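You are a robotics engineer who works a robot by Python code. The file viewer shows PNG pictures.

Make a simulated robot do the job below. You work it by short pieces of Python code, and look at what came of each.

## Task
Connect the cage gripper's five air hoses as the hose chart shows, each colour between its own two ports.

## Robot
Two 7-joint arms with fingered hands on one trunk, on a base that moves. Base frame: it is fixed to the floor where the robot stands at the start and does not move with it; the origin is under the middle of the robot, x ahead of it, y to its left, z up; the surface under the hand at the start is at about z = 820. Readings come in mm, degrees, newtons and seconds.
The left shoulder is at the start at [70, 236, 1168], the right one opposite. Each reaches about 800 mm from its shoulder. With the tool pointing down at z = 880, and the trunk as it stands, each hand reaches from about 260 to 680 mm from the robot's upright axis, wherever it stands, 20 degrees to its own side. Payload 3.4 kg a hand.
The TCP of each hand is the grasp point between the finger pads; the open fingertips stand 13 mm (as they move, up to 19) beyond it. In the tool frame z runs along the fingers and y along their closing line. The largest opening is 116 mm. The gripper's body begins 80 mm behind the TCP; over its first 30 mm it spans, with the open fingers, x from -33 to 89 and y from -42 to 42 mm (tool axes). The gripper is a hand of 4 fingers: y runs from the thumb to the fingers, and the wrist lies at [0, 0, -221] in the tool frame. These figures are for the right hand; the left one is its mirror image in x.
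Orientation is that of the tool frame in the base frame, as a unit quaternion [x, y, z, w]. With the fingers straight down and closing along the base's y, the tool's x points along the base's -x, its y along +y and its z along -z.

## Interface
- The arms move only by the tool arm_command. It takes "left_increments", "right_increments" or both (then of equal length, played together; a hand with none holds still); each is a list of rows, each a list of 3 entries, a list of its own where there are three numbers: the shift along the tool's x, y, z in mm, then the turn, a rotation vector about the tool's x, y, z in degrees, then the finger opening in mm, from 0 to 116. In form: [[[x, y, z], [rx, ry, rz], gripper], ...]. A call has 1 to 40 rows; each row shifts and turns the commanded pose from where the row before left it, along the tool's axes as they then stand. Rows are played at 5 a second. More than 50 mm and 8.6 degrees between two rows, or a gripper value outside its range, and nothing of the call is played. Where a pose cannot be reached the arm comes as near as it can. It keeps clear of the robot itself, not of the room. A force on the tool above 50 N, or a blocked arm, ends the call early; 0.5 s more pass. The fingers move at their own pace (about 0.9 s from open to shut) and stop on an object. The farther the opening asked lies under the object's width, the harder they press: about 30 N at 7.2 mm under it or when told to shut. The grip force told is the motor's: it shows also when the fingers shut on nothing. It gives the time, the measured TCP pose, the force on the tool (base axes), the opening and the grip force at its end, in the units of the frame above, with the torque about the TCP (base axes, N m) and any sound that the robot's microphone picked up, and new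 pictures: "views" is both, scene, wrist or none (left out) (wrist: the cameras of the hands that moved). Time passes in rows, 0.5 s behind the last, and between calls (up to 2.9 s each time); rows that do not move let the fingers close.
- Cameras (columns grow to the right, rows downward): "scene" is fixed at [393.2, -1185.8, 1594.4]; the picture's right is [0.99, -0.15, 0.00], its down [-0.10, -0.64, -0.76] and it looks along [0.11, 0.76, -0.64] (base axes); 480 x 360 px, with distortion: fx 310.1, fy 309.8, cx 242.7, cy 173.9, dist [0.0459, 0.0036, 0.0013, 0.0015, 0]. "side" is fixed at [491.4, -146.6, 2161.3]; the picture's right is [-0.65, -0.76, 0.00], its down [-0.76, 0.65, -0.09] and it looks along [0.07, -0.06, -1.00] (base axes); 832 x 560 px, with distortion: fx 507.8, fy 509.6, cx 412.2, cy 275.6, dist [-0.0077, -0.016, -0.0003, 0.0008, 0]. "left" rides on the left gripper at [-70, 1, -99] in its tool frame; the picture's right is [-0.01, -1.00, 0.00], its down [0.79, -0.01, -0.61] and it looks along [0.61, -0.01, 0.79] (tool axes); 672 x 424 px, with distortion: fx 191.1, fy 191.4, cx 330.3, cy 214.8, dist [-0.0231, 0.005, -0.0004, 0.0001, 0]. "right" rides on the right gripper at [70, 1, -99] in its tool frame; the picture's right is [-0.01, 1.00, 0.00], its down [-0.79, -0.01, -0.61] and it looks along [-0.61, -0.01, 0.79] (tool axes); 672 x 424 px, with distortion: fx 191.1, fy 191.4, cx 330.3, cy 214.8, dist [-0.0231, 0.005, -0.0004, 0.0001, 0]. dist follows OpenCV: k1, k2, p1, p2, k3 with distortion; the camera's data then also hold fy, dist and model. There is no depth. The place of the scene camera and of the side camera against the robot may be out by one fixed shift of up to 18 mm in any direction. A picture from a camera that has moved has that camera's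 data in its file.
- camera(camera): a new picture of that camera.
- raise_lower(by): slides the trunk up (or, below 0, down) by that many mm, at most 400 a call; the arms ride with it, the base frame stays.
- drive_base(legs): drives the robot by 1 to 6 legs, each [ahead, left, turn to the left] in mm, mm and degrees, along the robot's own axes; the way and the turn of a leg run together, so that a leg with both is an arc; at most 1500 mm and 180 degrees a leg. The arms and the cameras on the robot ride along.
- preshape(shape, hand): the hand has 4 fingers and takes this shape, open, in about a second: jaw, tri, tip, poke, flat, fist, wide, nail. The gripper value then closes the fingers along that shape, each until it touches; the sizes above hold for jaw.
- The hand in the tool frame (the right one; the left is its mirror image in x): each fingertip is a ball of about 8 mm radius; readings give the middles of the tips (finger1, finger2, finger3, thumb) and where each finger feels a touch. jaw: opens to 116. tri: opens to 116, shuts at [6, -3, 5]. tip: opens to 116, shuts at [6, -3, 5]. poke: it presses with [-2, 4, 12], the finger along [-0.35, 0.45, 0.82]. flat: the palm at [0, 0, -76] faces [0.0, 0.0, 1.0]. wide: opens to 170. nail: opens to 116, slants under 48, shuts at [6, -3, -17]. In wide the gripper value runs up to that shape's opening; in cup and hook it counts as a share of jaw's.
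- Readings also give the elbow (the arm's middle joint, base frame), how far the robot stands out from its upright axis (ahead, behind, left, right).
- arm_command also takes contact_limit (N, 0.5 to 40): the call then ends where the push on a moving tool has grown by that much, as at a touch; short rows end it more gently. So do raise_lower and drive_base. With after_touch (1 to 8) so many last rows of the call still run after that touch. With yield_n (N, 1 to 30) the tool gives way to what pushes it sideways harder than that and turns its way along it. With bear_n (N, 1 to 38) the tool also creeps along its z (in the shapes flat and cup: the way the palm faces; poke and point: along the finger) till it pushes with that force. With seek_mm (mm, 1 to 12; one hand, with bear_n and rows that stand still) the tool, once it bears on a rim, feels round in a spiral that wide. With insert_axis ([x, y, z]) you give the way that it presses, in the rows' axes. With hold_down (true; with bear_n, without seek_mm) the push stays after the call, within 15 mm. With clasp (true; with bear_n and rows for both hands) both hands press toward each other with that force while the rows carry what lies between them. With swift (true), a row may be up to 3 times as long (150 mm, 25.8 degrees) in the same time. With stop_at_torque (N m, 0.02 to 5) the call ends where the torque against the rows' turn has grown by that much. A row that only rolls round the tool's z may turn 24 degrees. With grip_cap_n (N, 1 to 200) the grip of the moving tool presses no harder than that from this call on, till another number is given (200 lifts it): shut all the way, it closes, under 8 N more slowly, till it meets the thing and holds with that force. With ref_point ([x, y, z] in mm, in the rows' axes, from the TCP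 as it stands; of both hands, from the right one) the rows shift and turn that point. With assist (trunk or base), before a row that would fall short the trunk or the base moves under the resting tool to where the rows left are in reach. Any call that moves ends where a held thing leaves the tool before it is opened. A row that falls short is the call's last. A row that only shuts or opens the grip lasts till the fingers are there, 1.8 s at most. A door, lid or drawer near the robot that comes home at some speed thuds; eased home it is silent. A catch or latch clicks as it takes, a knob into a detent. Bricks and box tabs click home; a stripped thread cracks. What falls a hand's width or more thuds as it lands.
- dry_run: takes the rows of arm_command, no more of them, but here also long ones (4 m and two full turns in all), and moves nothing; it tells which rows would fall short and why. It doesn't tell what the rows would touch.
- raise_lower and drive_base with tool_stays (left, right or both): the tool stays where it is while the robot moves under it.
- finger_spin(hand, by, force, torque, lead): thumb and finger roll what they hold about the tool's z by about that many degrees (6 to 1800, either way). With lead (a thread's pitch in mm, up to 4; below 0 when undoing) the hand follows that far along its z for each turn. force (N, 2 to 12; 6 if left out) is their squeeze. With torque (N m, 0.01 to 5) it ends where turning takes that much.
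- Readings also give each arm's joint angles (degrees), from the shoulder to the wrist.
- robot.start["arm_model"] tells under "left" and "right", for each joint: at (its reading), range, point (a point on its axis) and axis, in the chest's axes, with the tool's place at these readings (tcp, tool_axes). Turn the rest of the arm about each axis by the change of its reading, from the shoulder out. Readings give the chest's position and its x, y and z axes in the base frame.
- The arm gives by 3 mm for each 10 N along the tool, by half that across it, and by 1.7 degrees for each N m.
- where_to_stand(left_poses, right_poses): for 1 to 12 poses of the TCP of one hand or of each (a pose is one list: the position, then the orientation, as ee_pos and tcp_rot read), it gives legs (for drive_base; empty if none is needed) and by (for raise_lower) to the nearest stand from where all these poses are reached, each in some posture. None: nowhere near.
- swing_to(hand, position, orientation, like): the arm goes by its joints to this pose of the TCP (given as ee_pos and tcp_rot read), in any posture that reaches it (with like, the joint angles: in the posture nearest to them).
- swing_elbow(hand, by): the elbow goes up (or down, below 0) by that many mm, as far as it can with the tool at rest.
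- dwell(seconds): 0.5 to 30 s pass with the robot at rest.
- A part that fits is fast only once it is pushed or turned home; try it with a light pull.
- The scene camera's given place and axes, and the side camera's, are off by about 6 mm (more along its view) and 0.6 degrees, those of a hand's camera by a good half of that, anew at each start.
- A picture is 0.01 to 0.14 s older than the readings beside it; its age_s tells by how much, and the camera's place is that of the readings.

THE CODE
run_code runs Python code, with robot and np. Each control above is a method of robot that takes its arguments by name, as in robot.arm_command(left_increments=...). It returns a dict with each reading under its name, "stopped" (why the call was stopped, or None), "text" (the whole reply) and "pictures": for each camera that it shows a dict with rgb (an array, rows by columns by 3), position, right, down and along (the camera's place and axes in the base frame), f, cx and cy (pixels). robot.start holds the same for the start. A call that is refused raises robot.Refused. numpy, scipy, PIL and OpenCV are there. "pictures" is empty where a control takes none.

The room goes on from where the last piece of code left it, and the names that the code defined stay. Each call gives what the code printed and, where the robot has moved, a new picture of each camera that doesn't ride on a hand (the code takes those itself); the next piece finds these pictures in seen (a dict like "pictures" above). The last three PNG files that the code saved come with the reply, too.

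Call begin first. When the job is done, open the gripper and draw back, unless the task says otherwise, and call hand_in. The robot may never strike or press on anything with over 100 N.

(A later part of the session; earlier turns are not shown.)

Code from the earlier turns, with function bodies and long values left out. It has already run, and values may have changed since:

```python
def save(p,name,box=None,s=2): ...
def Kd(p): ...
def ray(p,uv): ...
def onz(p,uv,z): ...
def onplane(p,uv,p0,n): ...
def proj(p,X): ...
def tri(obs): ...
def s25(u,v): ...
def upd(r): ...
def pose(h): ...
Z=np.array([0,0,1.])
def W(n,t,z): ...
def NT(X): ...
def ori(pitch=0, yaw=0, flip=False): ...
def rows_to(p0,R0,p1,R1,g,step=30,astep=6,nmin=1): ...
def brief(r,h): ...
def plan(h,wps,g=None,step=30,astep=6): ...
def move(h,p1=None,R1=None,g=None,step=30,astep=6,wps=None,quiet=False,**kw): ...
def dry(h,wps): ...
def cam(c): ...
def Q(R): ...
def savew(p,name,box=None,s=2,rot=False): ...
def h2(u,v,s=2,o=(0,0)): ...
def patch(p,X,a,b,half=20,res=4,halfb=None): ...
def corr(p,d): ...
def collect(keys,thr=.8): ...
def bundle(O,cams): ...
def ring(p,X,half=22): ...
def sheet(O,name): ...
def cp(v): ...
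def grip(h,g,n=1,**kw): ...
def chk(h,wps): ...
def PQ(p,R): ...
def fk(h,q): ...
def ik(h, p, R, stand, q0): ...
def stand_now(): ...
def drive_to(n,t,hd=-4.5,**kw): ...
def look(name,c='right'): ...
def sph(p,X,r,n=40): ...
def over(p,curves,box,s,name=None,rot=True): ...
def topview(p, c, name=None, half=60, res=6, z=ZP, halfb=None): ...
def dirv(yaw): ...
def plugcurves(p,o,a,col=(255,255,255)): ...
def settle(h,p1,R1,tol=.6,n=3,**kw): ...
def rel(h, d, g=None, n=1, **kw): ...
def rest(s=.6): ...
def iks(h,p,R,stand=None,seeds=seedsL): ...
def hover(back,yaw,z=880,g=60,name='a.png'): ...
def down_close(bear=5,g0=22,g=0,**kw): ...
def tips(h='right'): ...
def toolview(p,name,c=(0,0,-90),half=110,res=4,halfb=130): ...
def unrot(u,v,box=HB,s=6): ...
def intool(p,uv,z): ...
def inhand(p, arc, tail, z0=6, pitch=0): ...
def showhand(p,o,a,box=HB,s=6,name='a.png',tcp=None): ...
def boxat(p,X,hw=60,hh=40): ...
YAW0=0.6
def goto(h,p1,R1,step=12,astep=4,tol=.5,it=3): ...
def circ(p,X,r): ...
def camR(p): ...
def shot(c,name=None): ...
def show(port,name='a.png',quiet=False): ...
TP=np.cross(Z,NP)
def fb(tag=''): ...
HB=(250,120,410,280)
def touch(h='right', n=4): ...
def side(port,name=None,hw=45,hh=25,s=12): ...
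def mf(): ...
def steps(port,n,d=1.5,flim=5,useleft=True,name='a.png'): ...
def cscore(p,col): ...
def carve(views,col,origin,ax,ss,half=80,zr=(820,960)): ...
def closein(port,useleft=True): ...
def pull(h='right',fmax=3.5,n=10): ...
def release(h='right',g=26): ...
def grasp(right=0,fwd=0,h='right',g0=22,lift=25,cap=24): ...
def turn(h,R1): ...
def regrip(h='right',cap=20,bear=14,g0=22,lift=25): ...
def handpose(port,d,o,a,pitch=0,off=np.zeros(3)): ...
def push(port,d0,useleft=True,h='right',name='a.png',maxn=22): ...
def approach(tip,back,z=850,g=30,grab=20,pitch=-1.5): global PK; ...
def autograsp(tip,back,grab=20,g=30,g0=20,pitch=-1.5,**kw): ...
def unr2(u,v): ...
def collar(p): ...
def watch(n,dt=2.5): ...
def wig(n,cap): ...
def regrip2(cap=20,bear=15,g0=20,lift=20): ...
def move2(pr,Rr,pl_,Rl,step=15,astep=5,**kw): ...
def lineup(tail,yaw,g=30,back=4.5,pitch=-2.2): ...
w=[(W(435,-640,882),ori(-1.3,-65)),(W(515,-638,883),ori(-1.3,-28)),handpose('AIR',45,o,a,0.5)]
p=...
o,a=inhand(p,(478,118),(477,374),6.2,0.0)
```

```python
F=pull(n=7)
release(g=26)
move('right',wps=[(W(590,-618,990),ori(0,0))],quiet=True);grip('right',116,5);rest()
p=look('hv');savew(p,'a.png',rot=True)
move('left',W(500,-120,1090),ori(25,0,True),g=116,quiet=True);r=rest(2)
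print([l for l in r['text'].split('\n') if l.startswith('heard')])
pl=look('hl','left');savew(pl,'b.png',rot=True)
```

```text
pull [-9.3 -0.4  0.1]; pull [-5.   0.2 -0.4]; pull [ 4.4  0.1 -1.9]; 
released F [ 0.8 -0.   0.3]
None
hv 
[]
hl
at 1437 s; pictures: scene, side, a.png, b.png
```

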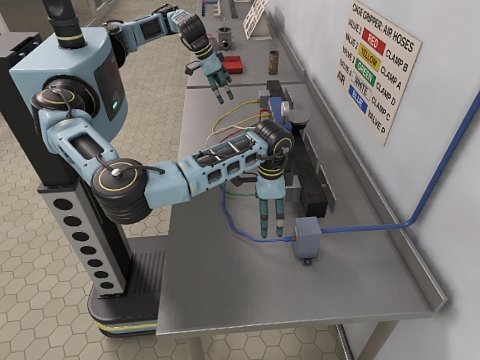

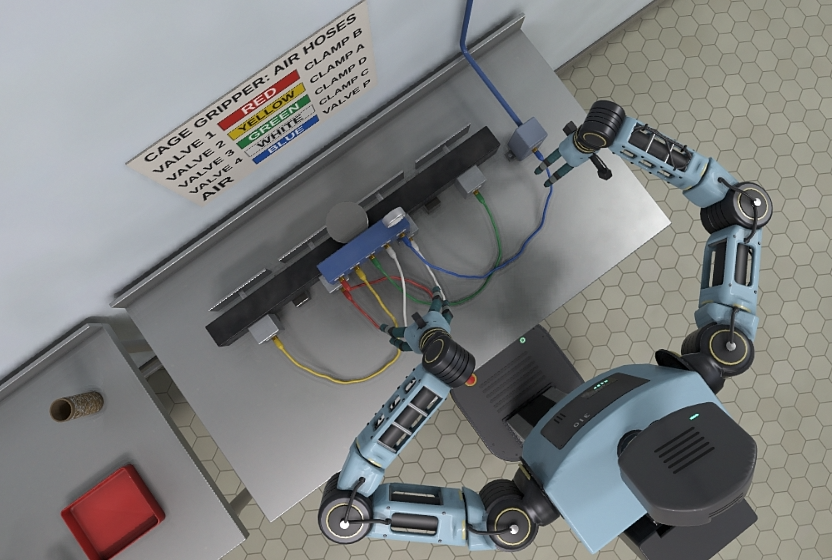

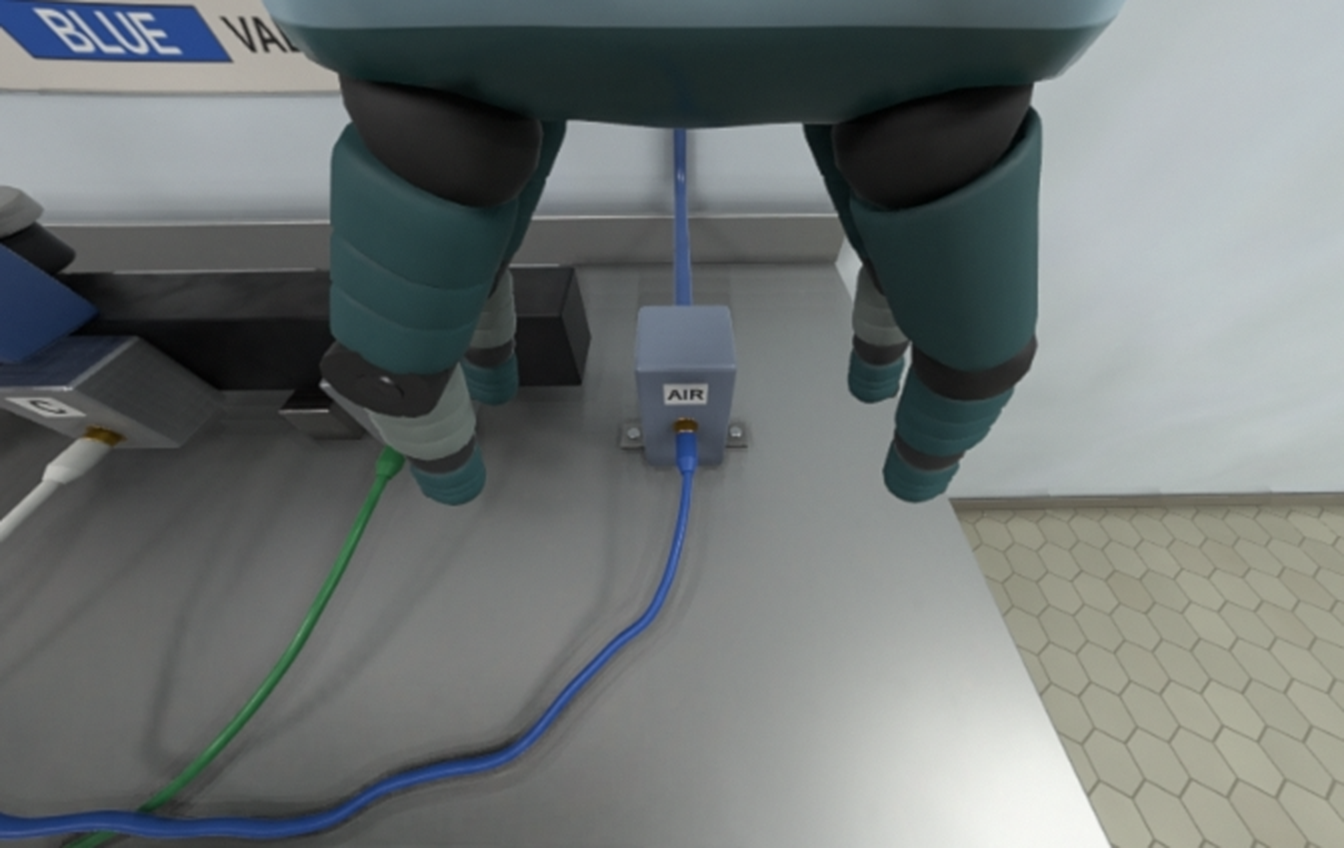

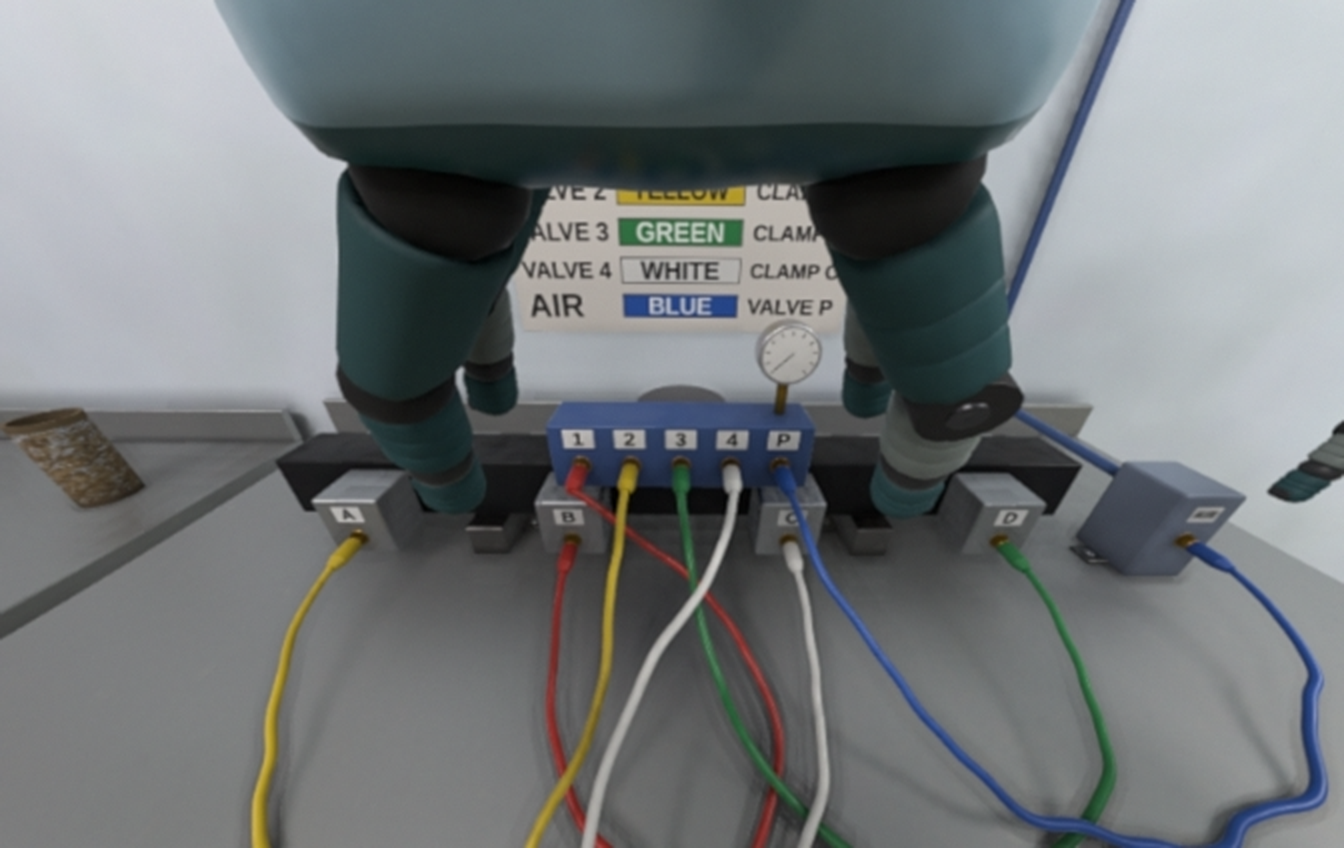

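```python
r=robot.dwell(seconds=0.5)
print(r['text'])
```

```text
time: 1437.7
left_ee_pos: [489.0, -162.3, 1090.5]
left_tcp_rot: [0.976, -0.042, 0.215, 0.012]
left_wrist_force: [0.6, 0.7, -0.5]
left_mean force: [0.01, 0.15, 0.42]
left_torque: [-0.02, 0.0, -0.02]
left_finger_gap: 114.7
left_grasp_force: 0.0
left_shape: jaw
left_fingertips: [[-19.0, 66.1, 4.0], [18.9, 66.9, 4.3], [18.8, -65.9, 5.0], [-19.1, -65.3, 4.2]]
left_joint angles: [92.4, 55.8, -79.9, 131.3, -105.1, 91.2, 163.6]
left_elbow: [316.5, 136.9, 1242.5]
right_ee_pos: [534.9, -664.4, 990.7]
right_tcp_rot: [0.042, 0.999, 0.001, 0.002]
right_wrist_force: [0.7, 0.0, 0.3]
right_mean force: [-0.16, 0.03, -0.17]
right_torque: [0.0, 0.02, 0.01]
right_finger_gap: 115.5
right_grasp_force: 0.1
right_shape: jaw
right_fingertips: [[19.3, 65.9, 5.0], [-18.6, 66.2, 4.3], [-18.9, -64.7, 5.0], [18.9, -65.3, 4.9]]
right_joint angles: [74.8, 56.8, -72.4, 85.3, 81.2, -93.8, -62.6]
right_elbow: [240.9, -756.8, 1196.2]
trunk travel left (down, up): [-738.0, 202.0]
robot x, y, heading: [38.0, -287.3, -4.4]
stands out: [573.0, 263.0, 511.0, 519.0]
chest position: [38.7, -287.8, 1233.9]
chest axes: [[0.9972, -0.0745, -0.0027], [0.0745, 0.9972, 0.0004], [0.0027, -0.0006, 1.0]]
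at 1438 s; pictures: scene, side
```

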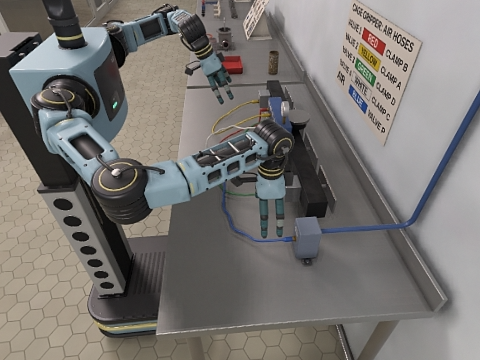

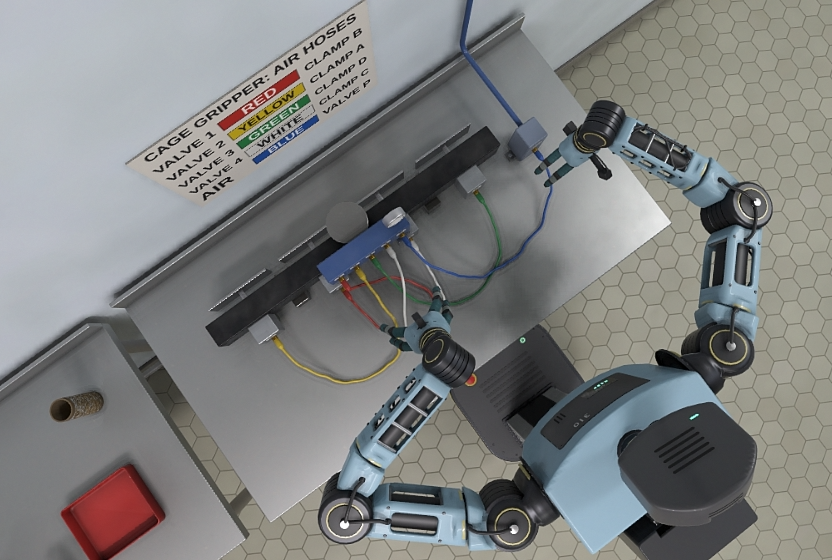

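```python
r=move('right',W(590,-618,1060),ori(0,0),contact_limit=10)
r=move('right',W(470,-600,1080),ori(0,0))
r=move('left',W(440,-70,1120),ori(20,-10,True))
from PIL import Image
p=robot.camera(camera='left')['pictures']['left']
Image.fromarray(p['rgb']).resize((1344,848),Image.LANCZOS).save('fin_left.png')
p=robot.camera(camera='side')['pictures']['side']
Image.fromarray(p['rgb'][90:420,180:600]).resize((1260,990),Image.LANCZOS).save('fin_side.png')
```

```text
right t=1441 NT [ 589.7 -618.3 1058.8] F [ 0.1 -0.4 -0.5] gap 115.5 gf 0.2 stop None J [  81   55  -69   84   84 -103  -63]
    err 1.3 mm 0.3 deg
right t=1442 NT [ 470.5 -599.9 1079.9] F [-0.   0.5  0. ] gap 115.5 gf 0.0 stop None J [  77   75  -63  117   94 -105  -48]
    err 0.5 mm 0.1 deg
left t=1444 NT [ 439.4  -70.5 1119.9] F [ 0.1  0.  -0.1] gap 114.7 gf 0.1 stop None J [ 95  73 -72 140 -89  92 146]
    err 0.8 mm 0.3 deg
at 1444 s; pictures: scene, side, fin_left.png, fin_side.png
```

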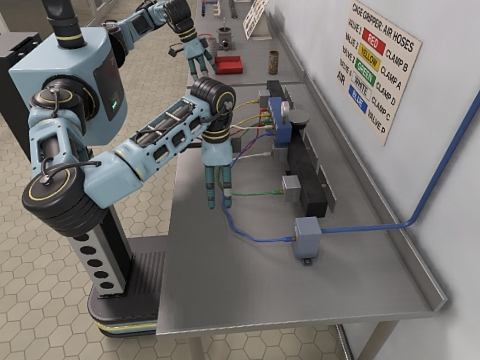

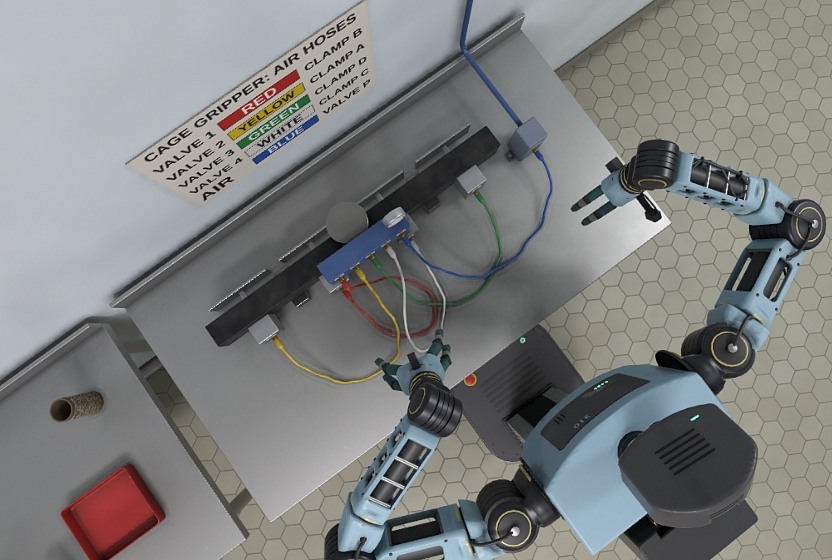

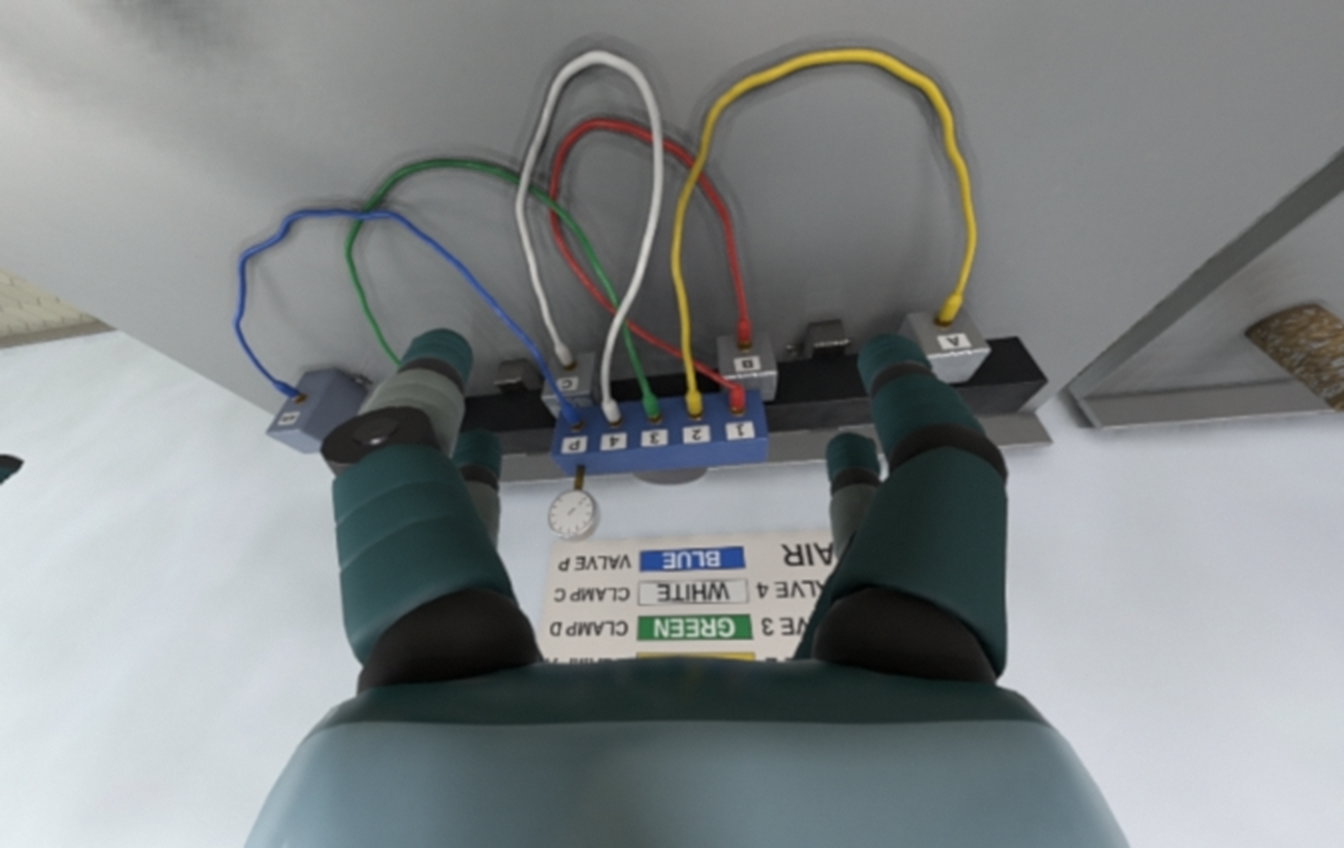

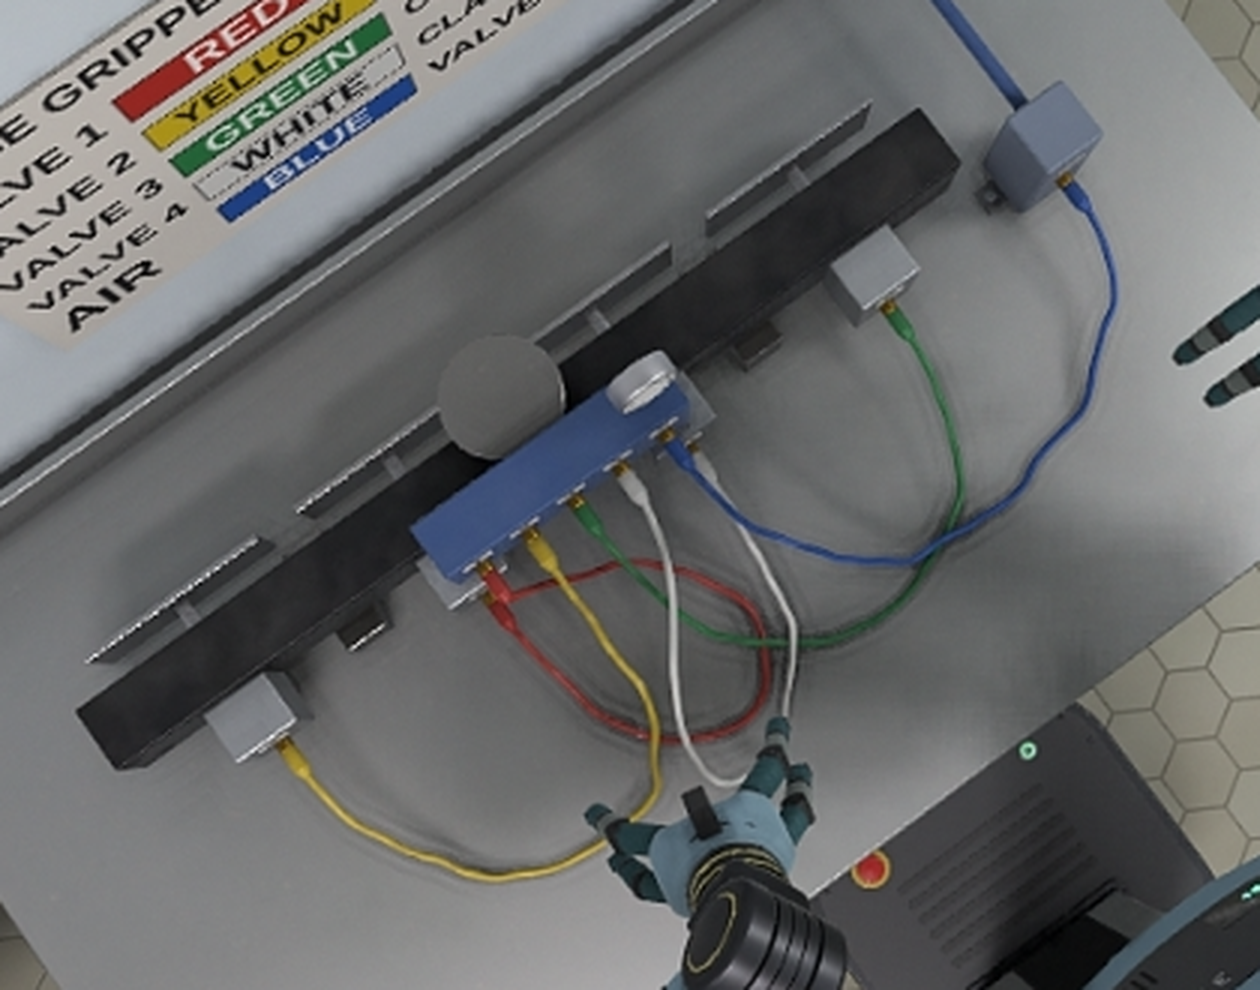

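Request:
hand_in()

```text
Handed in.
```

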